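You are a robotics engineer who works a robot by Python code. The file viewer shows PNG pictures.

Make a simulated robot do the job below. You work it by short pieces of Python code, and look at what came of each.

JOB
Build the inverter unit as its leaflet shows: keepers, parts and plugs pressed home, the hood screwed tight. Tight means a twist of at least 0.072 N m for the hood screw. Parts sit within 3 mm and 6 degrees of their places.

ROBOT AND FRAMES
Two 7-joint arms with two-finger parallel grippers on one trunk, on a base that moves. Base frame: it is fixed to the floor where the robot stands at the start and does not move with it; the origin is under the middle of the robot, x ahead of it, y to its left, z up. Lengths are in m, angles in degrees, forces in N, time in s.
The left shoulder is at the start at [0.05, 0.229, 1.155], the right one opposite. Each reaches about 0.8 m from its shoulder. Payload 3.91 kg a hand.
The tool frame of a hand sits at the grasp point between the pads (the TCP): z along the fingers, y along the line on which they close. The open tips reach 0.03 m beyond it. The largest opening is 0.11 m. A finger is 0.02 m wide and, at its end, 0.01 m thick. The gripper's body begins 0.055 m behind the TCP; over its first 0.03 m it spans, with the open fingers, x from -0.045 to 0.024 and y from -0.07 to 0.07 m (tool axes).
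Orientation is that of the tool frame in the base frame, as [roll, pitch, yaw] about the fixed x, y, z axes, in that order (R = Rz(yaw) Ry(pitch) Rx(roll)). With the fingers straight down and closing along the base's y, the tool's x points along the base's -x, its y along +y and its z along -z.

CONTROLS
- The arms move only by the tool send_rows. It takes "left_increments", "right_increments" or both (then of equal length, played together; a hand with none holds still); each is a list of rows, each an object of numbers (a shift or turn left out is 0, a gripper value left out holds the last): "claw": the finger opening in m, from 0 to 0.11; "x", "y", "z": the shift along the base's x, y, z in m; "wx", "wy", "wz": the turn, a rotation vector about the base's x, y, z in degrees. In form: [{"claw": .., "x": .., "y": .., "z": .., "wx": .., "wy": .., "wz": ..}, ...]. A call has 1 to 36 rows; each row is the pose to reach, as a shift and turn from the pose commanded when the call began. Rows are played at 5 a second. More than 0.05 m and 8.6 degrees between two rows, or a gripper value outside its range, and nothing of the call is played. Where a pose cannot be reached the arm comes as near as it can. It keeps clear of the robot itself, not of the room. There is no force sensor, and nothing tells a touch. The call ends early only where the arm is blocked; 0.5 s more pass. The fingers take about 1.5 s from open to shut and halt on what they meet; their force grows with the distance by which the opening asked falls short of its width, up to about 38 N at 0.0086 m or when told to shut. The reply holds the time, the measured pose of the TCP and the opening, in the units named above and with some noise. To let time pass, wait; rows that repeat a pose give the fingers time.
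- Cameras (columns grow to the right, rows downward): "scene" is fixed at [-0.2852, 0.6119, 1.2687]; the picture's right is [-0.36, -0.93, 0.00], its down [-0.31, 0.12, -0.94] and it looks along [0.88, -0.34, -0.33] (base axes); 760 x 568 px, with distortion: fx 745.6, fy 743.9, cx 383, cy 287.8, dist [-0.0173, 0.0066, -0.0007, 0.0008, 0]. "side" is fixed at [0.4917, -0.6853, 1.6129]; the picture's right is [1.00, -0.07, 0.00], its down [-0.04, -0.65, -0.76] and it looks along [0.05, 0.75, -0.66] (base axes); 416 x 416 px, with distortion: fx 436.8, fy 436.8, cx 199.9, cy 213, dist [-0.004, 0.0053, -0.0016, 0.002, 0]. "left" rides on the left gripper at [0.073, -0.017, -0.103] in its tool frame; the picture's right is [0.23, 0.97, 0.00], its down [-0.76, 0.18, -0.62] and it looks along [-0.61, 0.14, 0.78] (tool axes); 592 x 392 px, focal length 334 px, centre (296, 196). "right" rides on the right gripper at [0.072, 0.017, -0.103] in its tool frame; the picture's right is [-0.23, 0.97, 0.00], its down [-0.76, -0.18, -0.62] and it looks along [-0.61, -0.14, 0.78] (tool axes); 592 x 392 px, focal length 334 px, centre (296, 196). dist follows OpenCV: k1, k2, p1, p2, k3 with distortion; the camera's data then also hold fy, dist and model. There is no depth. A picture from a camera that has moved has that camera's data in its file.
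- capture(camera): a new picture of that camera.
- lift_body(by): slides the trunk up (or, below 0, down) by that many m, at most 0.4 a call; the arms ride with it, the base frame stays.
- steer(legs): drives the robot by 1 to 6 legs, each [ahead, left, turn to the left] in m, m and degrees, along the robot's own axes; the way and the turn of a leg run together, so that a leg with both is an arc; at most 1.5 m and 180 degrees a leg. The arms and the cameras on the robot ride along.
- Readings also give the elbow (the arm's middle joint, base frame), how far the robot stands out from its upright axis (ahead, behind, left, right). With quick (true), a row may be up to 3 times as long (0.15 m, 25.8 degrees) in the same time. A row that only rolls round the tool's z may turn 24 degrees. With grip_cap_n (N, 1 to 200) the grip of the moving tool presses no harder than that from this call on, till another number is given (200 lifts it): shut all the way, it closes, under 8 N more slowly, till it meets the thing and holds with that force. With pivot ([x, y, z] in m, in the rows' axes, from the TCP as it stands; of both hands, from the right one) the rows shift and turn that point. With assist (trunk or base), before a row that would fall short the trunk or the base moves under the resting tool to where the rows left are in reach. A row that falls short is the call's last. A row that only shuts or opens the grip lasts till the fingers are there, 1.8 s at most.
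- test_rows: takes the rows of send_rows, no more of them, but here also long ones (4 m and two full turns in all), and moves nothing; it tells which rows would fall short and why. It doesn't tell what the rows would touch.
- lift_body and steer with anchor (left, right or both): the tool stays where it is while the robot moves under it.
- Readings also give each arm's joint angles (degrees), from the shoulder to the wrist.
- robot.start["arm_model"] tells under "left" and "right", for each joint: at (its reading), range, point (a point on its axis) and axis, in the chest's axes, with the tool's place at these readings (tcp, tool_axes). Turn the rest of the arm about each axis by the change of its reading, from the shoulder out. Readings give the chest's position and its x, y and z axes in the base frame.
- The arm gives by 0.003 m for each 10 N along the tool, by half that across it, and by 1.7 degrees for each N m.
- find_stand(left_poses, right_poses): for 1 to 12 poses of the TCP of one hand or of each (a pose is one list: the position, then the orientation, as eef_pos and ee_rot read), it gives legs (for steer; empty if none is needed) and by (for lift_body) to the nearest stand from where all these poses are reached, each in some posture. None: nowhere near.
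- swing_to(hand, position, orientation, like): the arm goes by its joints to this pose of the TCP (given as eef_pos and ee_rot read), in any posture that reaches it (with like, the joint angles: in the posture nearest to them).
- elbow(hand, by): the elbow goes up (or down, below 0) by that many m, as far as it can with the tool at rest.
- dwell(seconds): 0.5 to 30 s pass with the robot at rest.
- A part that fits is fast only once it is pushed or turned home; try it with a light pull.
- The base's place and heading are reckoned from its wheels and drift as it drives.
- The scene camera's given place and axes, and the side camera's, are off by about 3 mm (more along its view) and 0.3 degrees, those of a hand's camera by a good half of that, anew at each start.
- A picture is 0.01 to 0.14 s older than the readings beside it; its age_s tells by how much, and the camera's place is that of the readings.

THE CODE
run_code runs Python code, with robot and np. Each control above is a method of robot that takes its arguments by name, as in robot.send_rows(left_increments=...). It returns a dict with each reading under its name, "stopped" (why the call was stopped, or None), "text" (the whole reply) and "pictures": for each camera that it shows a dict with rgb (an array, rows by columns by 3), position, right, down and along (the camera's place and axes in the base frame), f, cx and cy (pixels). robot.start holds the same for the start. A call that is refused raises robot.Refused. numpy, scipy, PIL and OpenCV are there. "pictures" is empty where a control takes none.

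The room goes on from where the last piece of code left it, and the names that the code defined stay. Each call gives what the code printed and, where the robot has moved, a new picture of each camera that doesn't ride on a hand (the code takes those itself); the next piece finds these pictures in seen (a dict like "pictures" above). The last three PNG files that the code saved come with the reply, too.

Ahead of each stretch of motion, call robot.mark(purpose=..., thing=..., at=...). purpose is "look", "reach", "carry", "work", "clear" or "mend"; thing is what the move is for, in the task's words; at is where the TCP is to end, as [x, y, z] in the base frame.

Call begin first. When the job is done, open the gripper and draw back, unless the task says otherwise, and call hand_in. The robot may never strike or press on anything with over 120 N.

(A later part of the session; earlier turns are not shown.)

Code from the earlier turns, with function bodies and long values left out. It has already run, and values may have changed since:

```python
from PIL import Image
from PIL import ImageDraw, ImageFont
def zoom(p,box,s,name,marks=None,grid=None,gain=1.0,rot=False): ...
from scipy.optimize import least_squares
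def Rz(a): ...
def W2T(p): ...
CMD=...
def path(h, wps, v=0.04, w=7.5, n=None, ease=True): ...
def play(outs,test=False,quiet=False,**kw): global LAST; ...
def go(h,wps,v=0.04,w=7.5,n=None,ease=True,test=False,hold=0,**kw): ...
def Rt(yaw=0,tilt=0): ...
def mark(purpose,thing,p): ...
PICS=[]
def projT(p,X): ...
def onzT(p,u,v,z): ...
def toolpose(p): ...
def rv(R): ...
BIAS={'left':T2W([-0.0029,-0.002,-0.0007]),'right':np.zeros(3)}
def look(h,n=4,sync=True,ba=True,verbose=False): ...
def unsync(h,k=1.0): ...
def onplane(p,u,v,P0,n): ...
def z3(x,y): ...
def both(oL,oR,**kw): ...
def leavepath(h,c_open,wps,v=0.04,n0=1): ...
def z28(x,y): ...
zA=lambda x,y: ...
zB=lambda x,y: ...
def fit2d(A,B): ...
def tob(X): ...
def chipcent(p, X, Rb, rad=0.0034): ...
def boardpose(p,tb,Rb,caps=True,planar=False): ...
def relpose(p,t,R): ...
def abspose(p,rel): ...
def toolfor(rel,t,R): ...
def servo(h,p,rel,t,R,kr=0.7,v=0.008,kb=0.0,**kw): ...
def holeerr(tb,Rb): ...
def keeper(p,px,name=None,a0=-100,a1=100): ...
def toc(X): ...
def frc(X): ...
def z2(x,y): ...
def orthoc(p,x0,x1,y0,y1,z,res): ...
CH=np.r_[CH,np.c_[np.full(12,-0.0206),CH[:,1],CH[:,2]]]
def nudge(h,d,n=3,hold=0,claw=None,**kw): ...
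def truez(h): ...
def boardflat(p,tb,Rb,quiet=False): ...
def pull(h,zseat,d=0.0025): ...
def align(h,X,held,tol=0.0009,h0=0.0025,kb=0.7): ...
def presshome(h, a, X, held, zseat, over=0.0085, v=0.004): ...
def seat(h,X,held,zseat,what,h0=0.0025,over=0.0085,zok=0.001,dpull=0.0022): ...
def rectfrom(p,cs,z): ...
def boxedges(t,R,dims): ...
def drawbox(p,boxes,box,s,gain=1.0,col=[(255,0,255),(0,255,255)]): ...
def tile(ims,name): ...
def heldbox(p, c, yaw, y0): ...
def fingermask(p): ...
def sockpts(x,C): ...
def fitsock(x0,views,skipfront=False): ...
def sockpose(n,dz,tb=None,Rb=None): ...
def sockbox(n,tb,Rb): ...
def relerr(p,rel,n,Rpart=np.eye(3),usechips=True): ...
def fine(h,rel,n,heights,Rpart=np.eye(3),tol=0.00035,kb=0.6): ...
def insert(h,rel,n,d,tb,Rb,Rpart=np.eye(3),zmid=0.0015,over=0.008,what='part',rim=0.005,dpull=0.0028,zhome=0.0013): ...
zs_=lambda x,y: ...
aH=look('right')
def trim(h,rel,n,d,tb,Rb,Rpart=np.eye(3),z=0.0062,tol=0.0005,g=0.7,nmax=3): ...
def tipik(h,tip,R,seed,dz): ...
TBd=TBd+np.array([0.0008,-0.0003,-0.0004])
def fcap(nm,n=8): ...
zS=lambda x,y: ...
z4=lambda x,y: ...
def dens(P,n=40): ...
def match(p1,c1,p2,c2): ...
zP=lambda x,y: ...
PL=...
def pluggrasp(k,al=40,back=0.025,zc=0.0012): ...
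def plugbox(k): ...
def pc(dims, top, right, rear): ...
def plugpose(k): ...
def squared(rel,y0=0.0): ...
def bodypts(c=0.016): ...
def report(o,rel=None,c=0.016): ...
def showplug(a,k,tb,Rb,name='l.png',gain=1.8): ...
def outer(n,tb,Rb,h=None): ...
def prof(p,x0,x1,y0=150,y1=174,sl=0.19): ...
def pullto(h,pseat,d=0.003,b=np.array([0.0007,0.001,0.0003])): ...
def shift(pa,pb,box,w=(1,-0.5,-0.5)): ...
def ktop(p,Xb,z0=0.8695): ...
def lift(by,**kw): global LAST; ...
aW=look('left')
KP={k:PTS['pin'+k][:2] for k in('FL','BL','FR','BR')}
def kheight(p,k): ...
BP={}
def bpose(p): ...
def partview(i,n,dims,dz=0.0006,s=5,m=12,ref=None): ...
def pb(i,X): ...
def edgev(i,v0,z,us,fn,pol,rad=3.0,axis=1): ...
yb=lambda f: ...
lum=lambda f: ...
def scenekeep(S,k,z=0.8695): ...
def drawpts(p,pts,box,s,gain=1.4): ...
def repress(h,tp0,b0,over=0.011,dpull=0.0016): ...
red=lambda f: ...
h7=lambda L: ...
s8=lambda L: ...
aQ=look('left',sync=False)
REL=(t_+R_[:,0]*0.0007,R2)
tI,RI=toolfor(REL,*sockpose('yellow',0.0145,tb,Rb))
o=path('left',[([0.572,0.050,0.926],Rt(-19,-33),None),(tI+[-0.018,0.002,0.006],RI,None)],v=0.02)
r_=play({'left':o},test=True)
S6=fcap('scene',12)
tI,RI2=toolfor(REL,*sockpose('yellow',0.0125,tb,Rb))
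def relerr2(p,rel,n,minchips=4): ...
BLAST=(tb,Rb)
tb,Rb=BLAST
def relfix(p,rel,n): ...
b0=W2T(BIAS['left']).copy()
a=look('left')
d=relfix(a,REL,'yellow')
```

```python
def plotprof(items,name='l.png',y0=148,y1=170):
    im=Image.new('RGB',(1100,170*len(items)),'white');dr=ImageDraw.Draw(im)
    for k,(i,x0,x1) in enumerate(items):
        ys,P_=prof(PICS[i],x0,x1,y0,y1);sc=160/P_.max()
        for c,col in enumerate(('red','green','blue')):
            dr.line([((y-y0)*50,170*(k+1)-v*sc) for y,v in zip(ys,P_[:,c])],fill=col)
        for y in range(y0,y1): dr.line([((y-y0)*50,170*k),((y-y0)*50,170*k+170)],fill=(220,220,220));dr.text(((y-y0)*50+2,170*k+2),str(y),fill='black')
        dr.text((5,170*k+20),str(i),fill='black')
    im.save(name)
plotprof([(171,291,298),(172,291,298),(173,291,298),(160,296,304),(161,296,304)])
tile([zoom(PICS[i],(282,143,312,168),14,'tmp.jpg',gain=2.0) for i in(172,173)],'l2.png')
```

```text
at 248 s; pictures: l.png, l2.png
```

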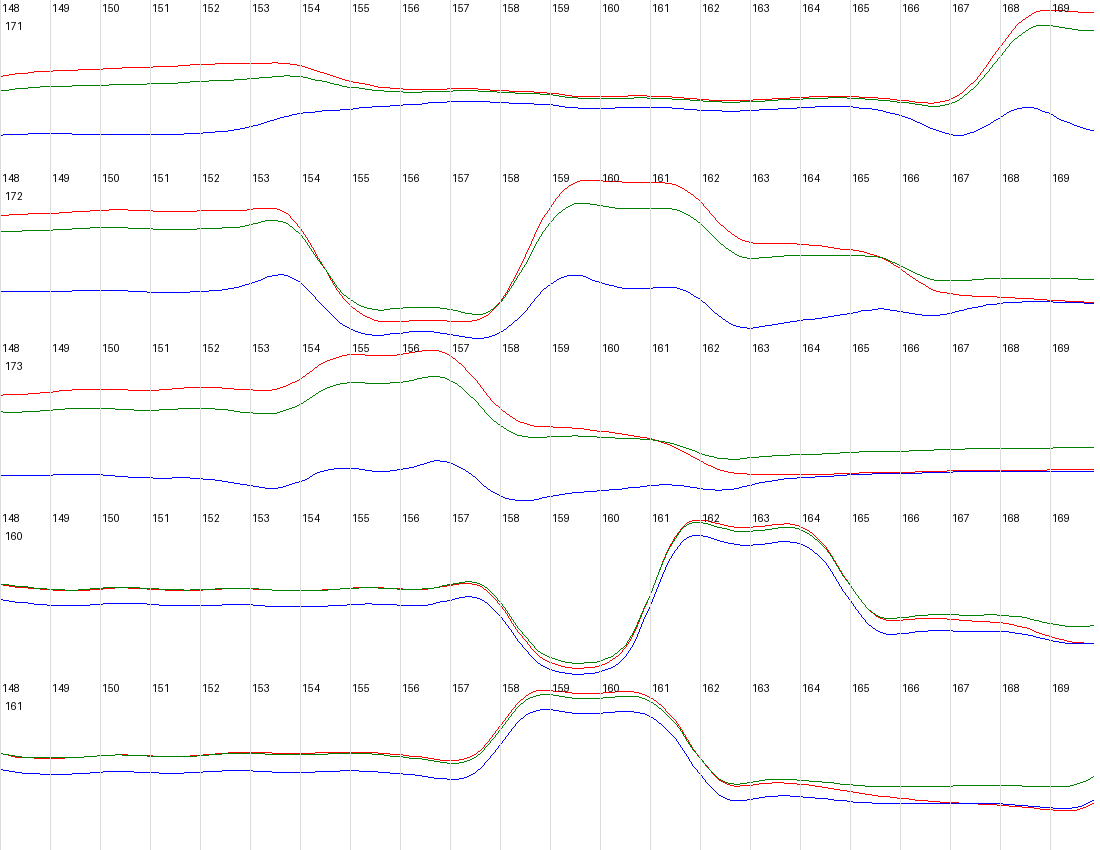

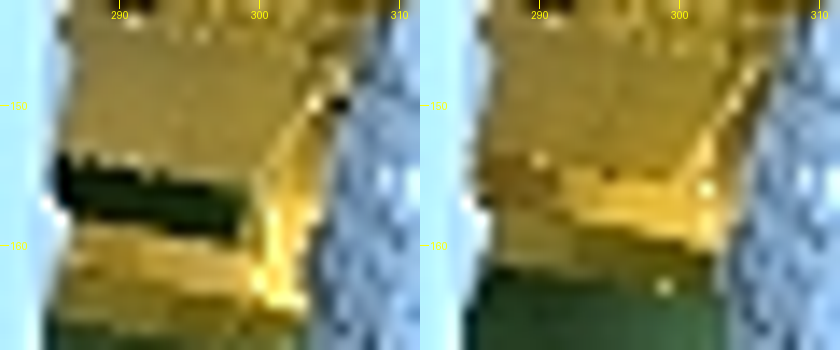

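```python
S6=fcap('scene',16)
drawbox(S6,[(*abspose(a,REL),PL['yellow']['dims']),(*sockpose('white',0.0002,tb,Rb),PL['white']['dims']),outer('yellow',tb,Rb,0.007),(*sockpose('red',0.0002,tb,Rb),PL['red']['dims'])],(365,320,440,372),15,gain=1.3).save('s.png')
zoom(S6,(365,320,440,372),15,'s2.png',gain=1.3)
```

```text
at 248 s; pictures: s.png, s2.png
```

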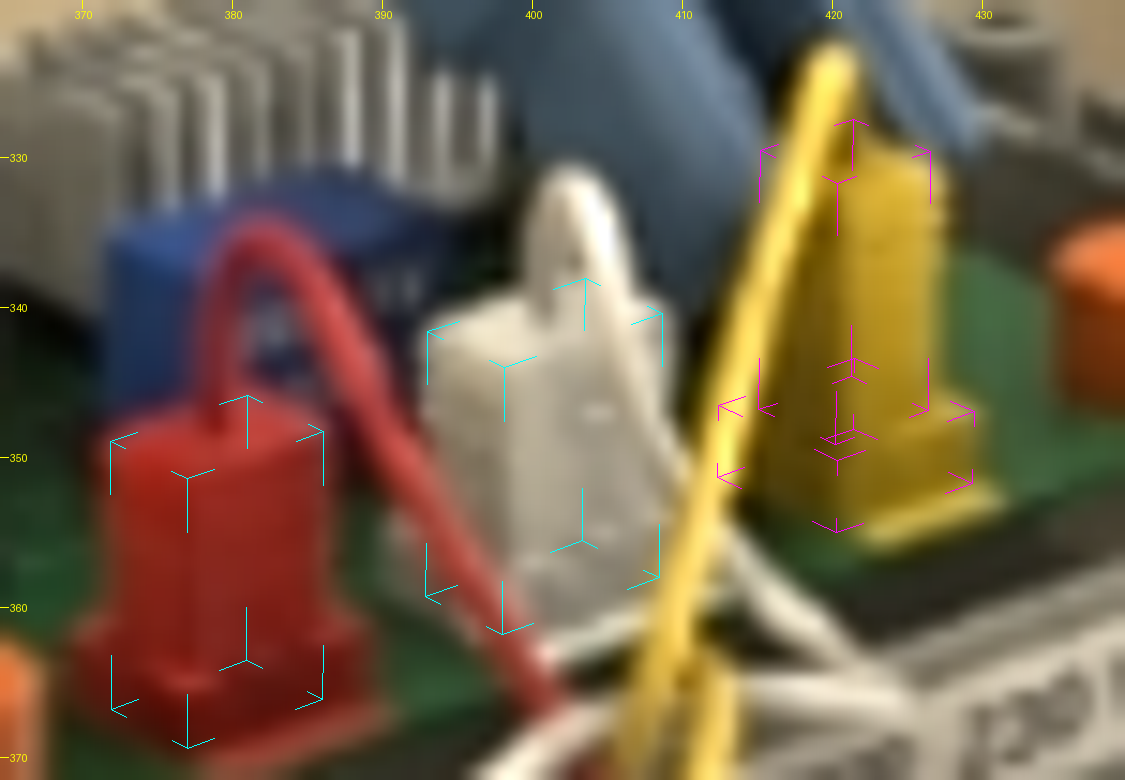

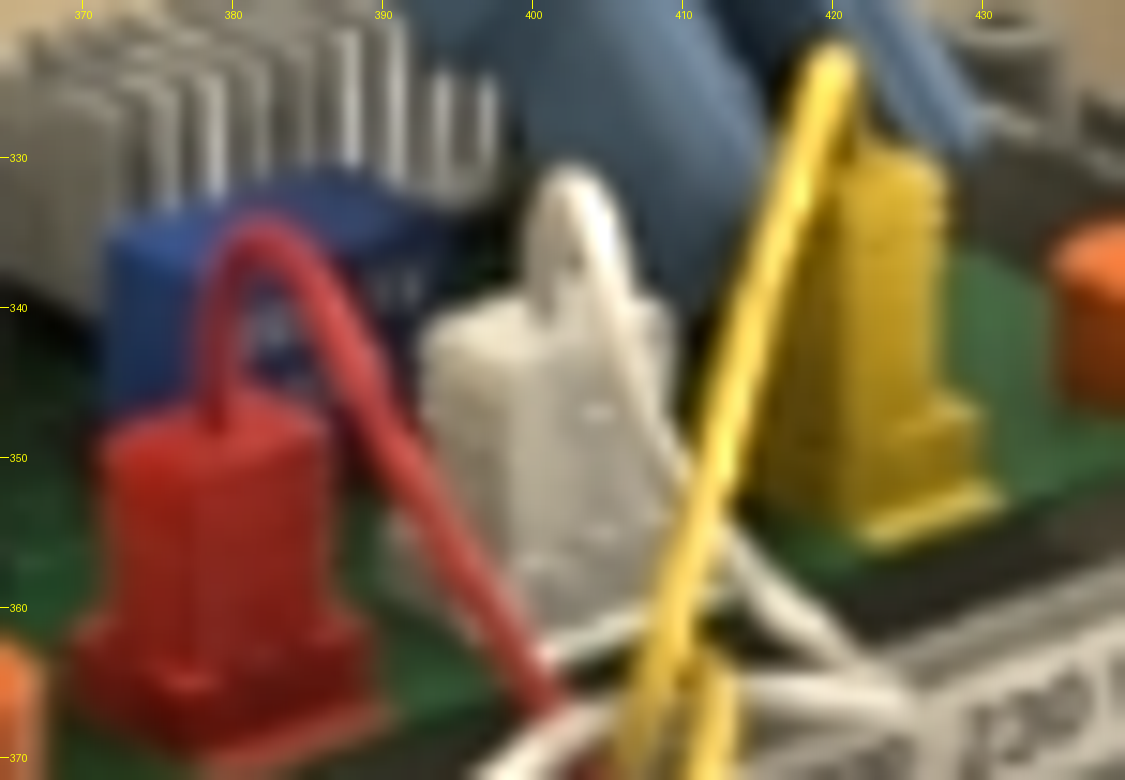

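```python
REL=(REL[0]-REL[1][:,2]*0.0013-REL[1][:,0]*0.00047,REL[1])
d=relfix(a,REL,'yellow')
mark('work','press the yellow plug home',toolfor(REL,*sockpose('yellow',0.0,tb,Rb))[0])
ld=(W2T(BIAS['left'])-b0)[2]
nudge('left',[-0.0013,0,-(d[2]+0.0088-ld)],n=4,hold=1)
a=look('left');d=relfix(a,REL,'yellow')
showplug(a,'yellow',tb,Rb,gain=1.4)
S6=fcap('scene',16)
drawbox(S6,[(*sockpose(k,0.0002,tb,Rb),PL[k]['dims']) for k in PL],(365,320,440,372),15,gain=1.3).save('s.png')
```

```text
off mm [-0.07 -0.04  5.41] rot [-0.29  0.69 -0.19]
left t=249.1 meas(T)=[0.6133 0.0411 0.8945] cmd(T)=[0.6131 0.0409 0.8897] err_mm=[0.2 0.2 4.8] rot_err=[-0.38  1.34 -0.31] grip=0.0107 q=[59.7, 10.6, -88.1, 59.4, 103.8, -104.7, 49.8] chestz=1.2726
pic 174 left specks (43, 30, array([0.7, 0.2])) tool(T) [0.6147 0.0408 0.8947] -cmd [ 1.6 -0.1  5. ] bias [ 1.3 -1.2  8.9] rot-cmd [-0.37  1.26 -0.31] ZT 0.8399
  off mm [-0.16 -0.18  0.51] rot [-0.37  1.26 -0.31]
at 249 s; pictures: scene, side, l.png, s.png
```

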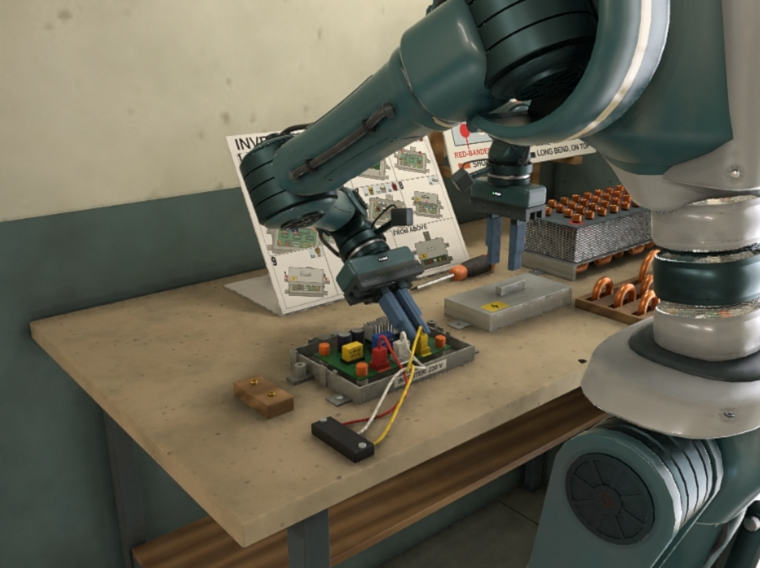

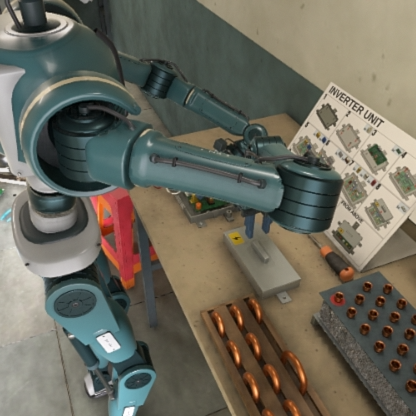

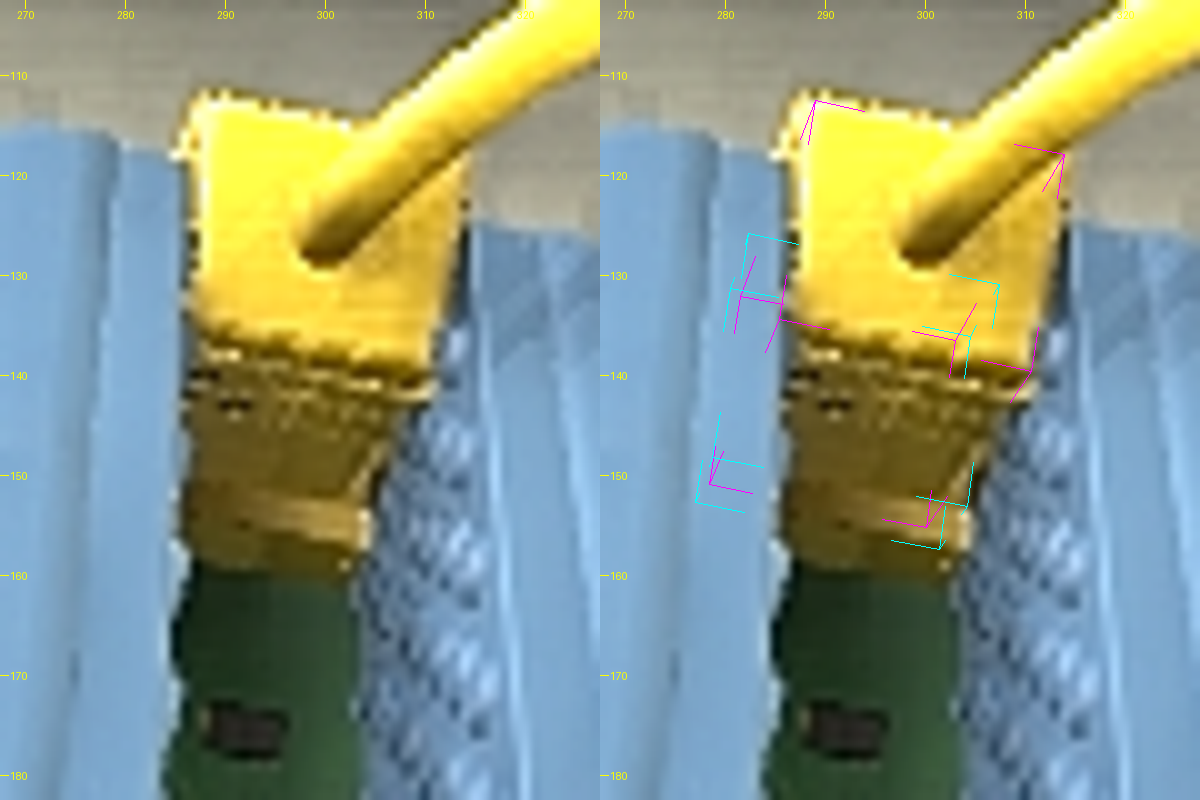

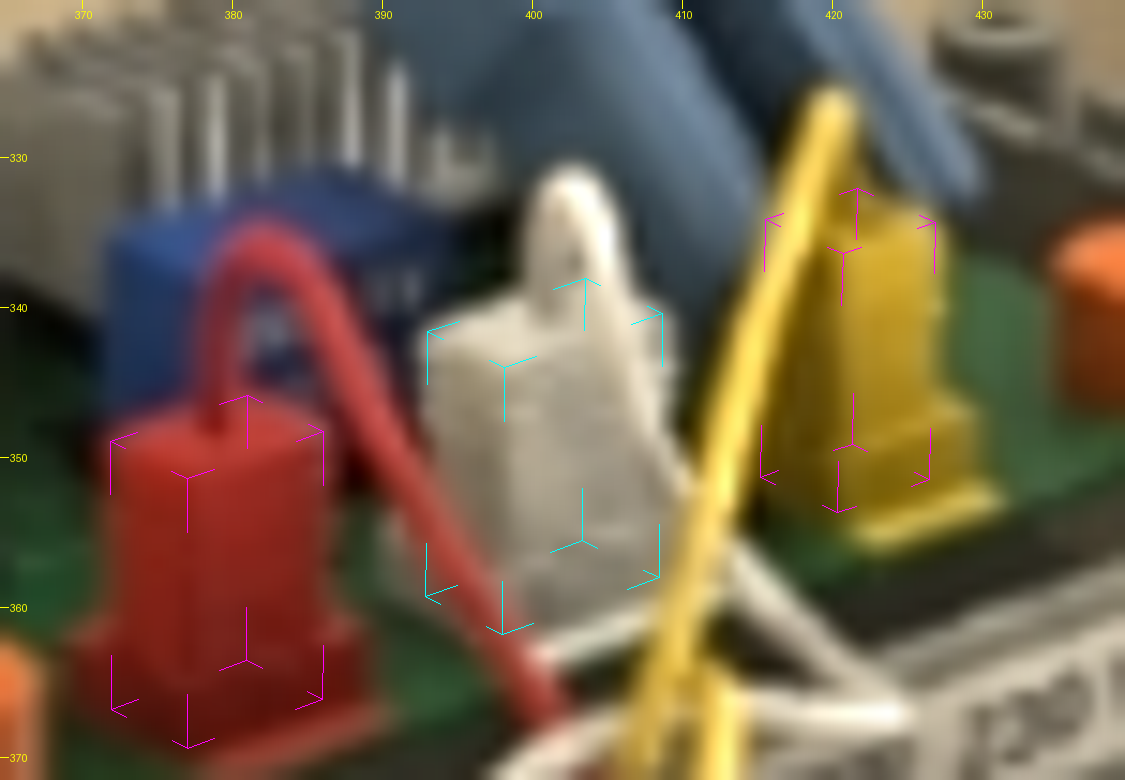

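```python
ps=toolpose(a)[0];aP1=a
unsync('left');go('left',[(ps-b0+[-0.0012,0,0.0016],None,None)],n=4,ease=False)
a=look('left');print('rose',(toolpose(a)[0][2]-ps[2])*1000);d=relfix(a,REL,'yellow');print({k:kheight(a,k) for k in KP})
tile([zoom(q,(268,135,328,185),10,'tmp.jpg',gain=1.8) for q in(aP1,a)],'l.png')
```

```text
left t=250.2 meas(T)=[0.6135 0.0409 0.8961] cmd(T)=[0.6147 0.0423 0.8964] err_mm=[-1.2 -1.4 -0.3] rot_err=[-0.4  -0.06  0.09] grip=0.0107 q=[59.8, 12.0, -87.8, 62.4, 103.2, -103.6, 51.5] chestz=1.2719
pic 175 left specks (43, 31, array([0.2, 0.1])) tool(T) [0.6138 0.0413 0.8964] -cmd [-0.9 -1.  -0. ] bias [-0.9 -1.  -0. ] rot-cmd [-0.37 -0.1  -0.01] ZT 0.8399
rose 1.690969423209232
  off mm [-0.1   0.18  1.57] rot [-0.37 -0.1  -0.01]
{'FL': (np.float64(869.9), 0.88, 0.1, 0.22), 'BL': None, 'FR': (np.float64(869.6), 0.4, 0.4, 0.21), 'BR': None}
at 250 s; pictures: scene, side, l.png
```

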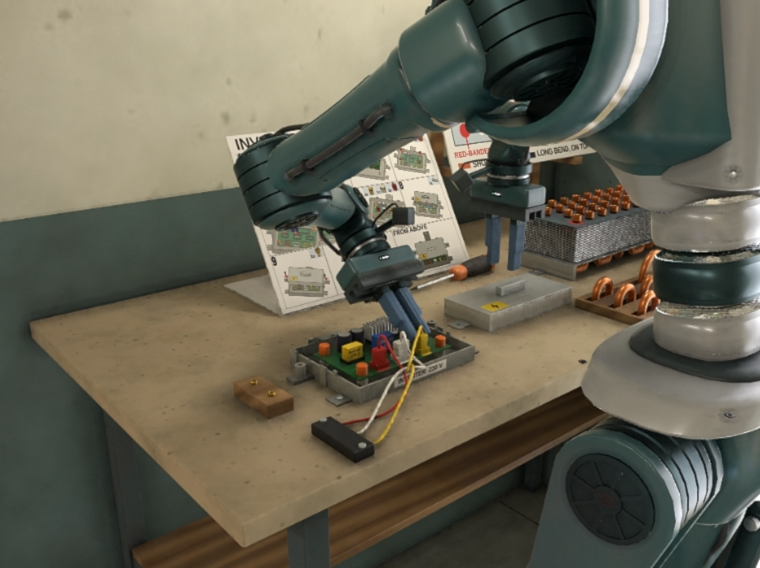

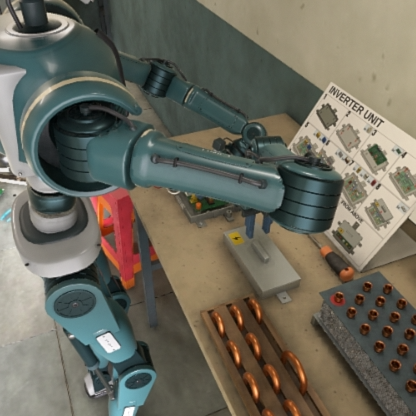

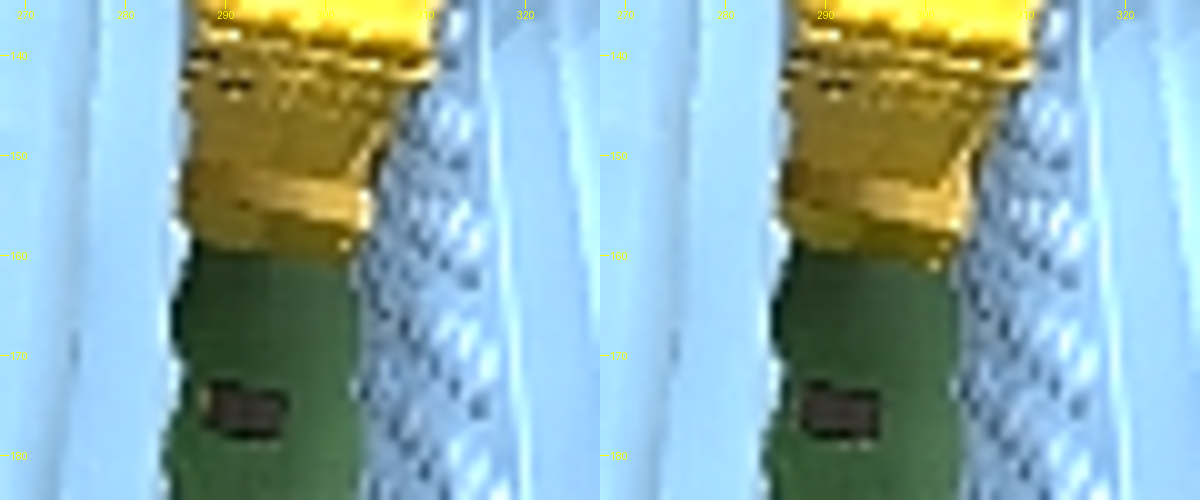

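```python
S7=fcap('scene',16)
nudge('left',[0,0,0.0011],n=1)
a=look('left');d=relfix(a,REL,'yellow');S8=fcap('scene',16)
for S_ in(S7,S8):
    print('plug top',shift(S6,S_,(423,331,430,341),(0.5,0.5,-0.5)),'socket tab',shift(S6,S_,(421,349,433,358),(0.5,0.5,-0.5)),'FR',shift(S6,S_,(433,331,448,340)),'FL',shift(S6,S_,(353,359,369,368)),'white top',shift(S6,S_,(391,337,399,346),(0.3,0.3,0.3)),'red top',shift(S6,S_,(370,344,378,353)))
tile([zoom(q,(268,135,328,185),10,'tmp.jpg',gain=1.8) for q in(aP1,a)],'l.png')
```

```text
left t=250.5 meas(T)=[0.6135 0.0409 0.8962] cmd(T)=[0.6138 0.0413 0.8975] err_mm=[-0.3 -0.4 -1.3] rot_err=[-0.33 -0.16  0.01] grip=0.0107 q=[59.8, 12.1, -87.8, 62.5, 103.2, -103.5, 51.6] chestz=1.2721
pic 176 left specks (41, 31, array([ 0.2, -0.1])) tool(T) [0.6138 0.0412 0.8965] -cmd [-0.  -0.1 -1. ] bias [-0.9 -1.1 -1.1] rot-cmd [-0.37 -0.19 -0.01] ZT 0.8399
  off mm [-0.08  0.12  1.58] rot [-0.37 -0.19 -0.01]
plug top [ 0.02 -0.63] socket tab [ 0.  -0.5] FR [-0.01  0.01] FL [ 0.02 -0.01] white top [-0.18 -0.36] red top [-0.33 -0.19]
plug top [-0.05 -0.8 ] socket tab [-0.02 -0.51] FR [0.01 0.02] FL [ 0.01 -0.01] white top [-0.27 -0.41] red top [-0.36 -0.33]
at 251 s; pictures: scene, side, l.png
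```

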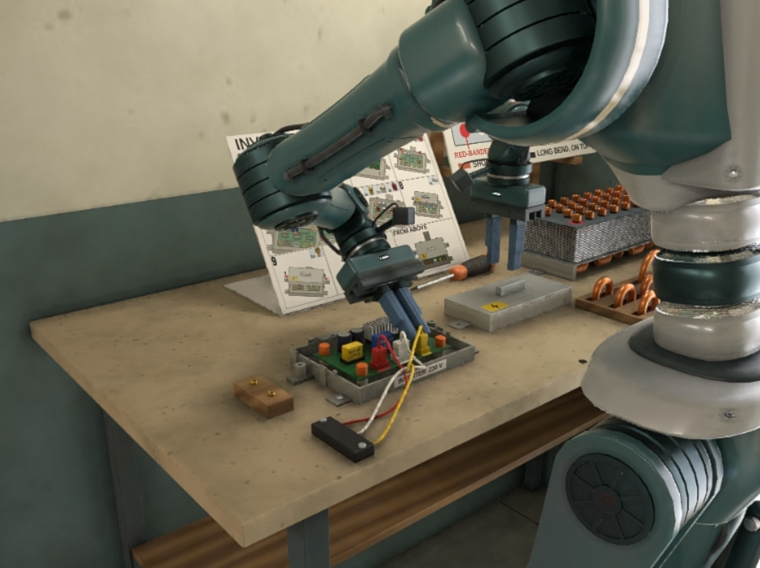

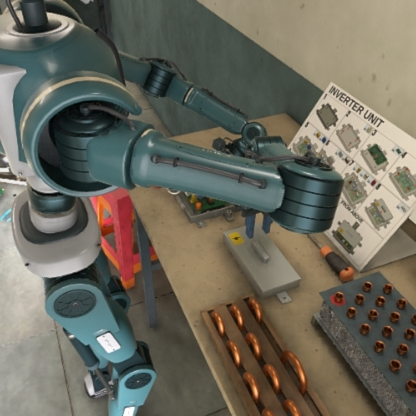

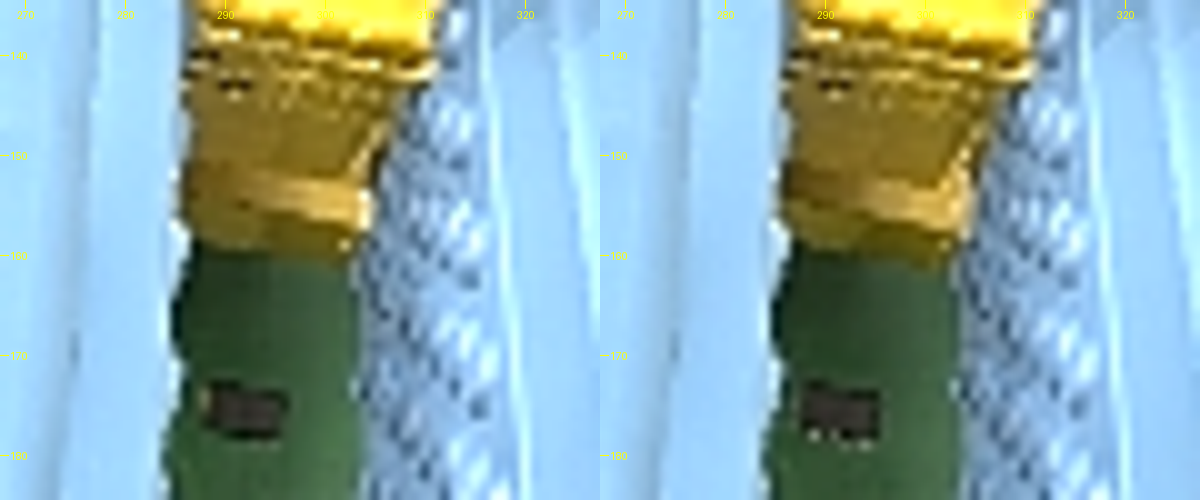

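```python
mark('clear','yellow plug',[0.63,0.042,0.94])
unsync('left');p0=W2T(CMD['left'][0])
o=path('left',[(p0+[0,0,-0.0035],None,None)],n=1,ease=False);o+=[o[-1],(o[-1][0],o[-1][1],0.018)]
play({'left':o})
a=look('left',sync=False);S9=fcap('scene',16);S_=S9
print('plug top',shift(S6,S_,(423,331,430,341),(0.5,0.5,-0.5)),'socket tab',shift(S6,S_,(421,349,433,358),(0.5,0.5,-0.5)),'FR',shift(S6,S_,(433,331,448,340)),'FL',shift(S6,S_,(353,359,369,368)),'BL',shift(S6,S_,(316,339,332,350)),'white top',shift(S6,S_,(391,337,399,346),(0.3,0.3,0.3)),'red top',shift(S6,S_,(370,344,378,353)))
zoom(aQ,(480,160,592,300),7,'l.png')
zoom(aH,(0,0,592,392),2,'r.png')
zoom(S9,(400,240,590,345),6,'s.png',gain=1.1)
```

```text
left t=251.4 meas(T)=[0.6133 0.0421 0.8943] cmd(T)=[0.6147 0.0423 0.894 ] err_mm=[-1.4 -0.2  0.3] rot_err=[-0.13  0.44  0.09] grip=0.0178 q=[59.5, 11.7, -87.9, 61.4, 103.2, -104.0, 51.2] chestz=1.2722
pic 177 left specks (38, 30, array([ 0.1, -0.5])) tool(T) [0.6135 0.0424 0.8947] -cmd [-1.2  0.1  0.7] bias [-1.2  0.1  0.7] rot-cmd [-0.1   0.45  0.06] ZT 0.8399
plug top [ 0.05 -0.61] socket tab [-0.11 -0.12] FR [0.02 0.03] FL [-0.03 -0.03] BL [-0.05  0.04] white top [-0.17 -0.12] red top [-0.34 -0.07]
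at 251 s; pictures: scene, side, l.png, r.png, s.png
```

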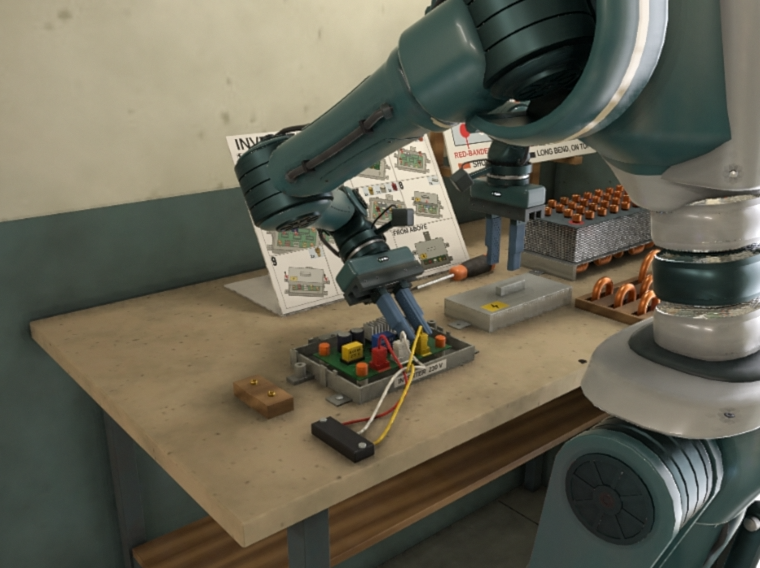

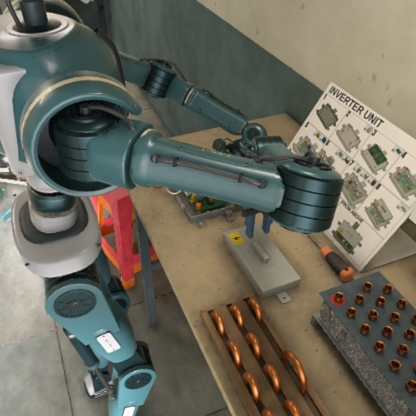

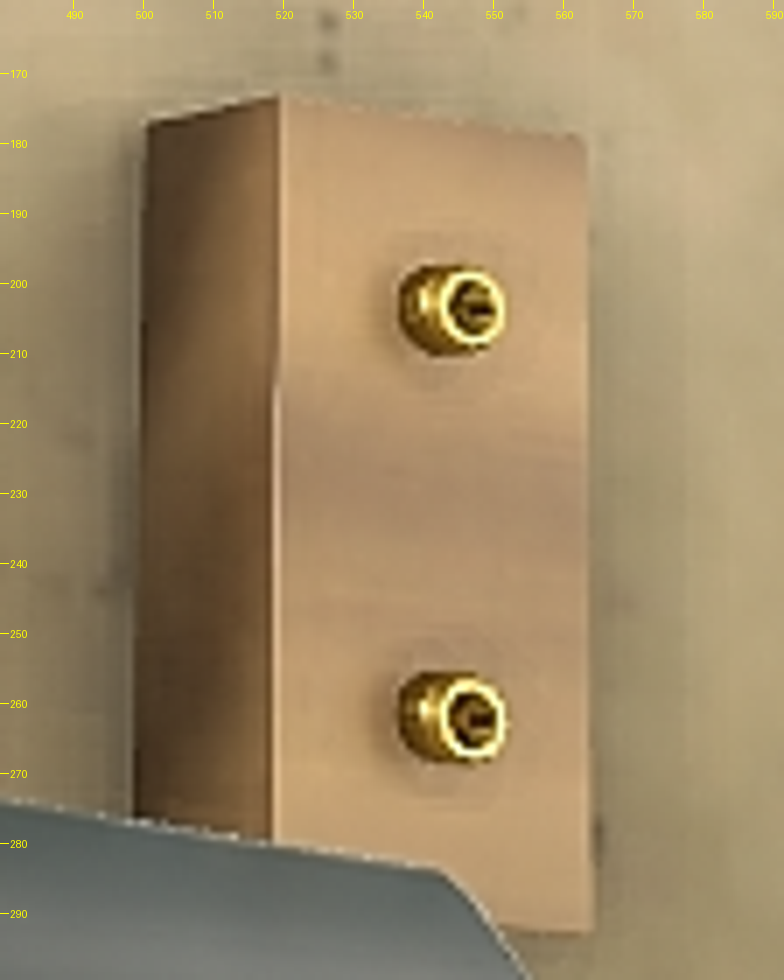

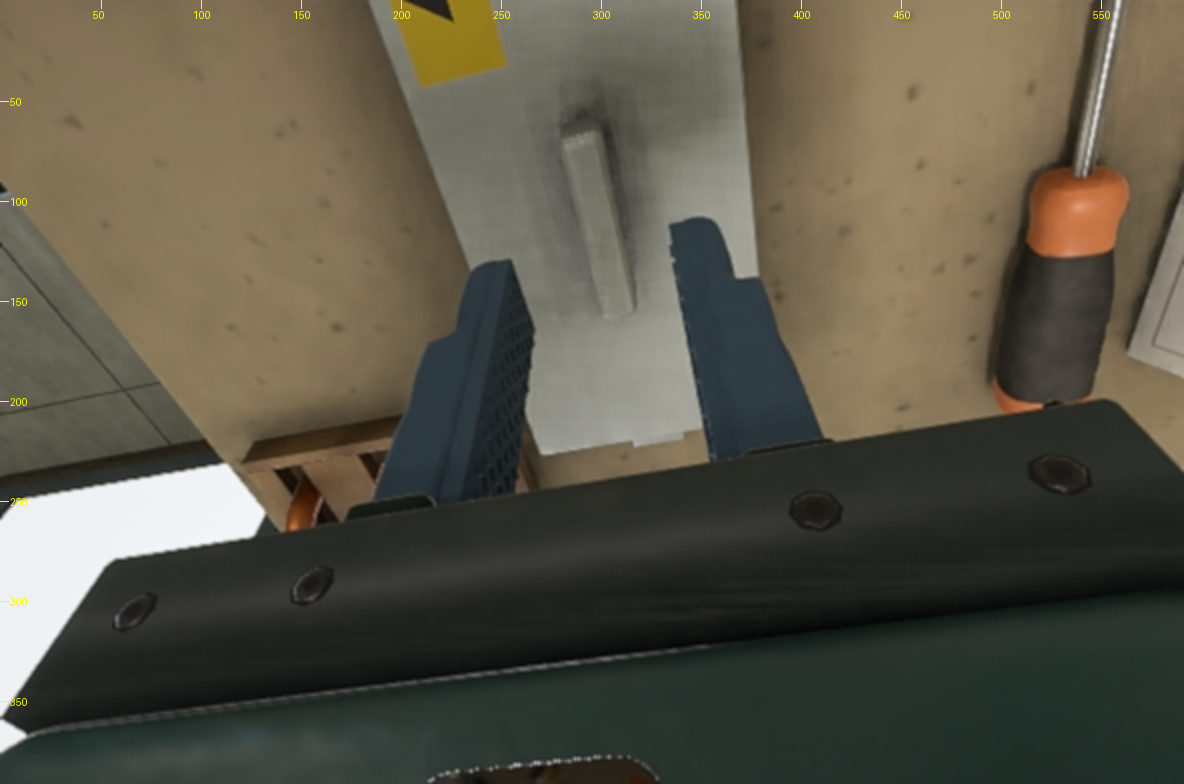

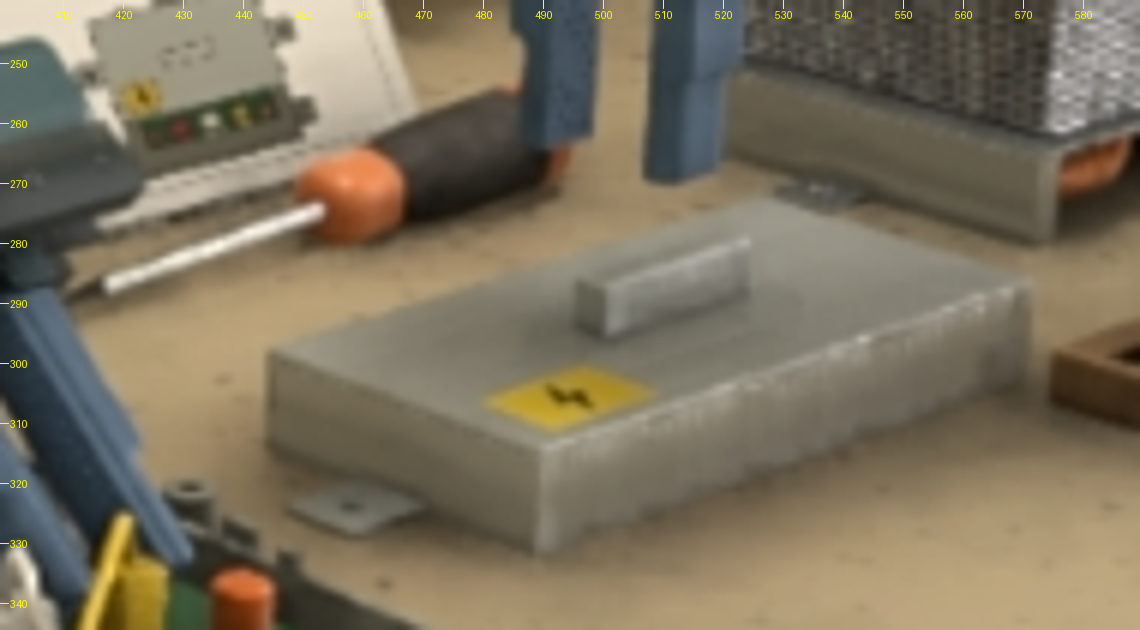

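```python
def boardflat2(p,tb,Rb):
    # board held at its known height
    for it in range(2):
        Xs=[];us=[]
        for Xb in CH:
            px=chipcent(p,tb+Rb@Xb,Rb)
            if px is not None: Xs.append(Xb);us.append(px)
        Xs=np.array(Xs);us=np.array(us)
        s=least_squares(lambda x:(projT(p,tb+[x[0],x[1],0]+Xs@(Rz(x[2])@Rb).T)-us).ravel(),np.zeros(3),loss='soft_l1',f_scale=0.4,x_scale=[1e-3]*2+[0.5]);tb=tb+[s.x[0],s.x[1],0];Rb=Rz(s.x[2])@Rb
    return tb,Rb
for i in (173,174,175,176,177):
    BP[i]=boardflat2(PICS[i],tb+[0,0,0.0006*(i in(175,176))],Rb)
    e1=edgev(i,-0.0425,0.0253,np.linspace(-0.040,-0.036,5),yb,1,axis=0,rad=2.5)
    e2=edgev(i,-0.0319,0.0253,np.linspace(-0.039,-0.032,9),lambda f:f[...,0],-1,axis=0,rad=2.5)
    print(i,((BP[i][0]-TBd)*1000).round(2),'front %.2f (sl %.2f sd %.2f)'%e1,'back %.2f (sl %.2f sd %.2f)'%e2)
for i in (162,163,164,165):
    BP[i]=boardflat2(PICS[i],tb+[0,0,0.0006*(i in(163,))],Rb)
    e1=edgev(i,-0.0425,0.0253,np.linspace(-0.006,-0.001,5),lambda f:f[...,0],1,axis=0,rad=2.5)
    e2=edgev(i,-0.0319,0.0253,np.linspace(-0.005,0.005,9),lambda f:f[...,0],-1,axis=0,rad=2.5)
    print('white',i,((BP[i][0]-TBd)*1000).round(2),'front %.2f (sl %.2f sd %.2f)'%e1,'back %.2f (sl %.2f sd %.2f)'%e2)
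tile([zoom(PICS[i],(268,103,328,183),8,'tmp.jpg',gain=1.3) for i in(174,177)],'l.png')
tile([zoom(S_,(408,322,436,360),14,'tmp.jpg',gain=1.3) for S_ in(S6,S8,S9)],'s.png')
```

```text
173 [-1.12  0.97  0.43] front -43.71 (sl -0.45 sd 0.00) back -33.08 (sl -0.37 sd 0.52)
174 [-1.11  0.93  0.43] front -41.98 (sl -0.48 sd 0.02) back -31.31 (sl -0.40 sd 0.21)
175 [-1.09  1.17  1.03] front -42.59 (sl -0.45 sd 0.03) back -32.04 (sl -0.37 sd 0.47)
176 [-1.05  1.12  1.03] front -42.69 (sl -0.44 sd 0.02) back -32.13 (sl -0.37 sd 0.49)
177 [-1.17  1.29  0.43] front -42.55 (sl -0.46 sd 0.04) back -31.85 (sl -0.38 sd 0.14)
white 162 [-1.17  0.86  0.43] front -42.17 (sl -0.49 sd 0.07) back -31.39 (sl -0.41 sd 0.19)
white 163 [-1.24  0.69  1.03] front -42.55 (sl -0.46 sd 0.05) back -31.90 (sl -0.38 sd 0.18)
white 164 [-1.19  0.55  0.43] front -42.73 (sl -0.46 sd 0.04) back -31.95 (sl -0.38 sd 0.16)
white 165 [-1.25  0.53  0.43] front -42.79 (sl -0.39 sd 0.12) back -32.07 (sl -0.33 sd 0.13)
at 251 s; pictures: l.png, s.png
```

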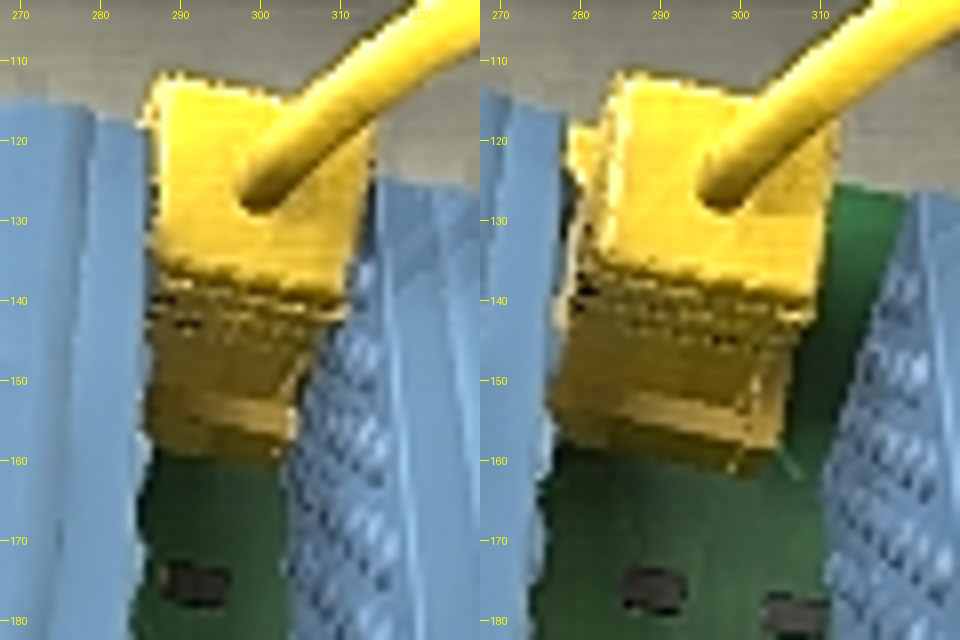

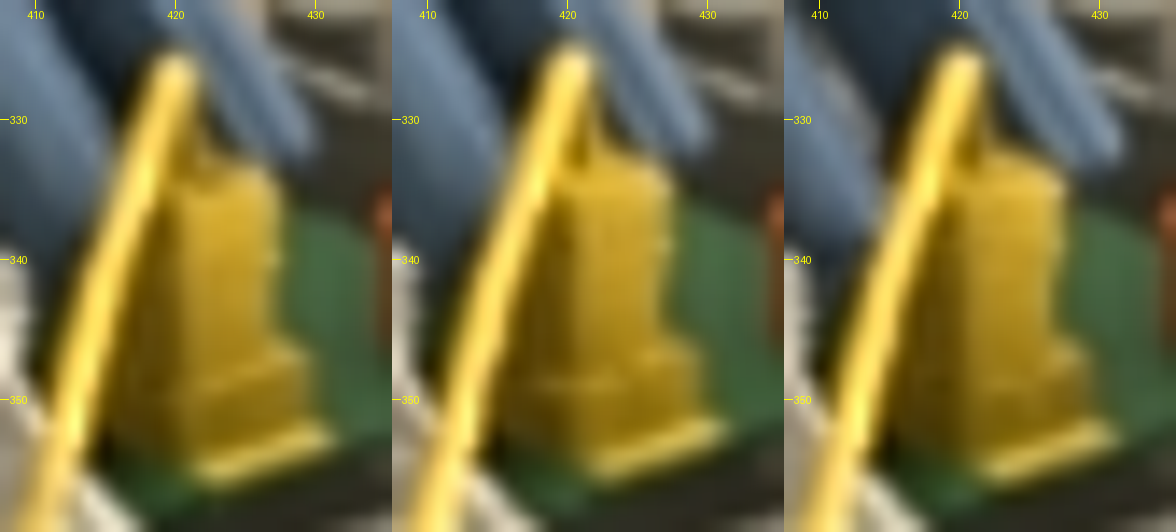

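```python
sA=onzT(aQ,546.8,203.6,0.866);sB=onzT(aQ,547.3,262,0.866);print(sA,sB)
def crop(p,X,r=14,s=9,gain=1.0):
    q=projT(p,X)[0];x,y=int(round(q[0])),int(round(q[1]));return zoom(p,(x-r,y-r,x+r,y+r),s,'tmp.jpg',gain=gain,grid=10)
L=[]
for p in PICS:
    for X in(sA,sB):
        q=projT(p,X)[0];C=W2T(p['position']);dist=np.linalg.norm(X-C)
        if 10<q[0]<582 and 10<q[1]<(200+0.14*q[0] if p['h']=='left' else 270-0.14*q[0]) and (X-C)@W2T(p['along'])>0: L.append((round(dist,3),p['id'],q.round(0),((X-C)/dist).round(2)))
L.sort(key=lambda x:x[0]);print(*L[:40],sep='\n')
```

```text
[0.6129 0.2569 0.866 ] [0.6517 0.2569 0.866 ]
(np.float64(0.139), 5, array([131., 114.]), array([ 0.47, -0.33, -0.82]))
(np.float64(0.156), 4, array([153.,  97.]), array([ 0.43, -0.29, -0.86]))
(np.float64(0.179), 3, array([202., 186.]), array([ 0.63, -0.13, -0.77]))
(np.float64(0.183), 12, array([ 20., 191.]), array([ 0.6 , -0.52, -0.61]))
(np.float64(0.186), 9, array([552., 185.]), array([ 0.33,  0.7 , -0.63]))
(np.float64(0.194), 8, array([582.,  78.]), array([ 0.11,  0.67, -0.73]))
(np.float64(0.202), 8, array([523., 155.]), array([ 0.3 ,  0.64, -0.7 ]))
(np.float64(0.202), 11, array([63., 57.]), array([ 0.35, -0.47, -0.81]))
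(np.float64(0.202), 15, array([496., 250.]), array([ 0.51,  0.64, -0.57]))
(np.float64(0.208), 95, array([ 27., 146.]), array([-0.11,  0.7 , -0.71]))
(np.float64(0.208), 96, array([ 28., 145.]), array([-0.12,  0.7 , -0.71]))
(np.float64(0.209), 94, array([ 29., 146.]), array([-0.12,  0.7 , -0.71]))
(np.float64(0.211), 6, array([554.,  65.]), array([ 0.1 ,  0.62, -0.77]))
(np.float64(0.212), 7, array([553.,  65.]), array([ 0.11,  0.62, -0.78]))
(np.float64(0.212), 91, array([ 32., 142.]), array([-0.11,  0.69, -0.72]))
(np.float64(0.212), 92, array([ 36., 144.]), array([-0.12,  0.69, -0.72]))
(np.float64(0.212), 93, array([ 35., 144.]), array([-0.12,  0.69, -0.72]))
(np.float64(0.213), 88, array([ 37., 143.]), array([-0.12,  0.68, -0.72]))
(np.float64(0.213), 89, array([ 38., 142.]), array([-0.11,  0.68, -0.72]))
(np.float64(0.213), 90, array([ 35., 144.]), array([-0.12,  0.69, -0.72]))
(np.float64(0.216), 38, array([ 96., 166.]), array([ 0.58, -0.39, -0.71]))
(np.float64(0.216), 95, array([ 71., 213.]), array([-0.29,  0.67, -0.68]))
(np.float64(0.216), 96, array([ 72., 212.]), array([-0.29,  0.67, -0.68]))
(np.float64(0.217), 14, array([476., 215.]), array([ 0.47,  0.6 , -0.65]))
(np.float64(0.217), 94, array([ 73., 212.]), array([-0.29,  0.67, -0.68]))
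(np.float64(0.219), 6, array([504., 135.]), array([ 0.28,  0.6 , -0.75]))
(np.float64(0.219), 11, array([ 77., 130.]), array([ 0.5 , -0.44, -0.75]))
(np.float64(0.219), 87, array([ 51., 134.]), array([-0.11,  0.66, -0.74]))
(np.float64(0.22), 7, array([504., 135.]), array([ 0.28,  0.6 , -0.75]))
(np.float64(0.22), 89, array([ 79., 208.]), array([-0.28,  0.66, -0.7 ]))
(np.float64(0.22), 91, array([ 74., 207.]), array([-0.28,  0.67, -0.69]))
(np.float64(0.22), 92, array([ 78., 209.]), array([-0.29,  0.66, -0.69]))
(np.float64(0.22), 93, array([ 78., 209.]), array([-0.29,  0.66, -0.69]))
(np.float64(0.221), 88, array([ 79., 208.]), array([-0.29,  0.66, -0.7 ]))
(np.float64(0.221), 90, array([ 77., 208.]), array([-0.29,  0.66, -0.69]))
(np.float64(0.222), 130, array([553., 237.]), array([-0.16,  0.72, -0.68]))
(np.float64(0.223), 127, array([552., 237.]), array([-0.15,  0.72, -0.68]))
(np.float64(0.223), 128, array([552., 237.]), array([-0.15,  0.72, -0.68]))
(np.float64(0.224), 129, array([547., 239.]), array([-0.14,  0.71, -0.69]))
(np.float64(0.226), 122, array([542., 236.]), array([-0.15,  0.71, -0.69]))
at 251 s; pictures: none, as the robot has not moved
```

```python
ims=[crop(PICS[i],X,r=15,s=10,gain=g) for i,X,g in((5,sA,1.2),(4,sA,1.2),(3,sA,1.2),(9,sB,1.3),(159,sA,1),(131,sA,1),(165,sA,1),(165,sB,1))]
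S_=Image.new('RGB',(1200,600))
for k,i in enumerate(ims): S_.paste(i,((k%4)*300,(k//4)*300))
S_.save('l.png')
tile([zoom(PICS[166],(420,235,592,310),5,'tmp.jpg',gain=1.0,rot=True,grid=0)],'l2.png')
tile([zoom(aW,(455,230,592,300),7,'tmp.jpg',gain=1.0,rot=True,grid=0)],'l3.png')
```

```text
at 251 s; pictures: l.png, l2.png, l3.png
```

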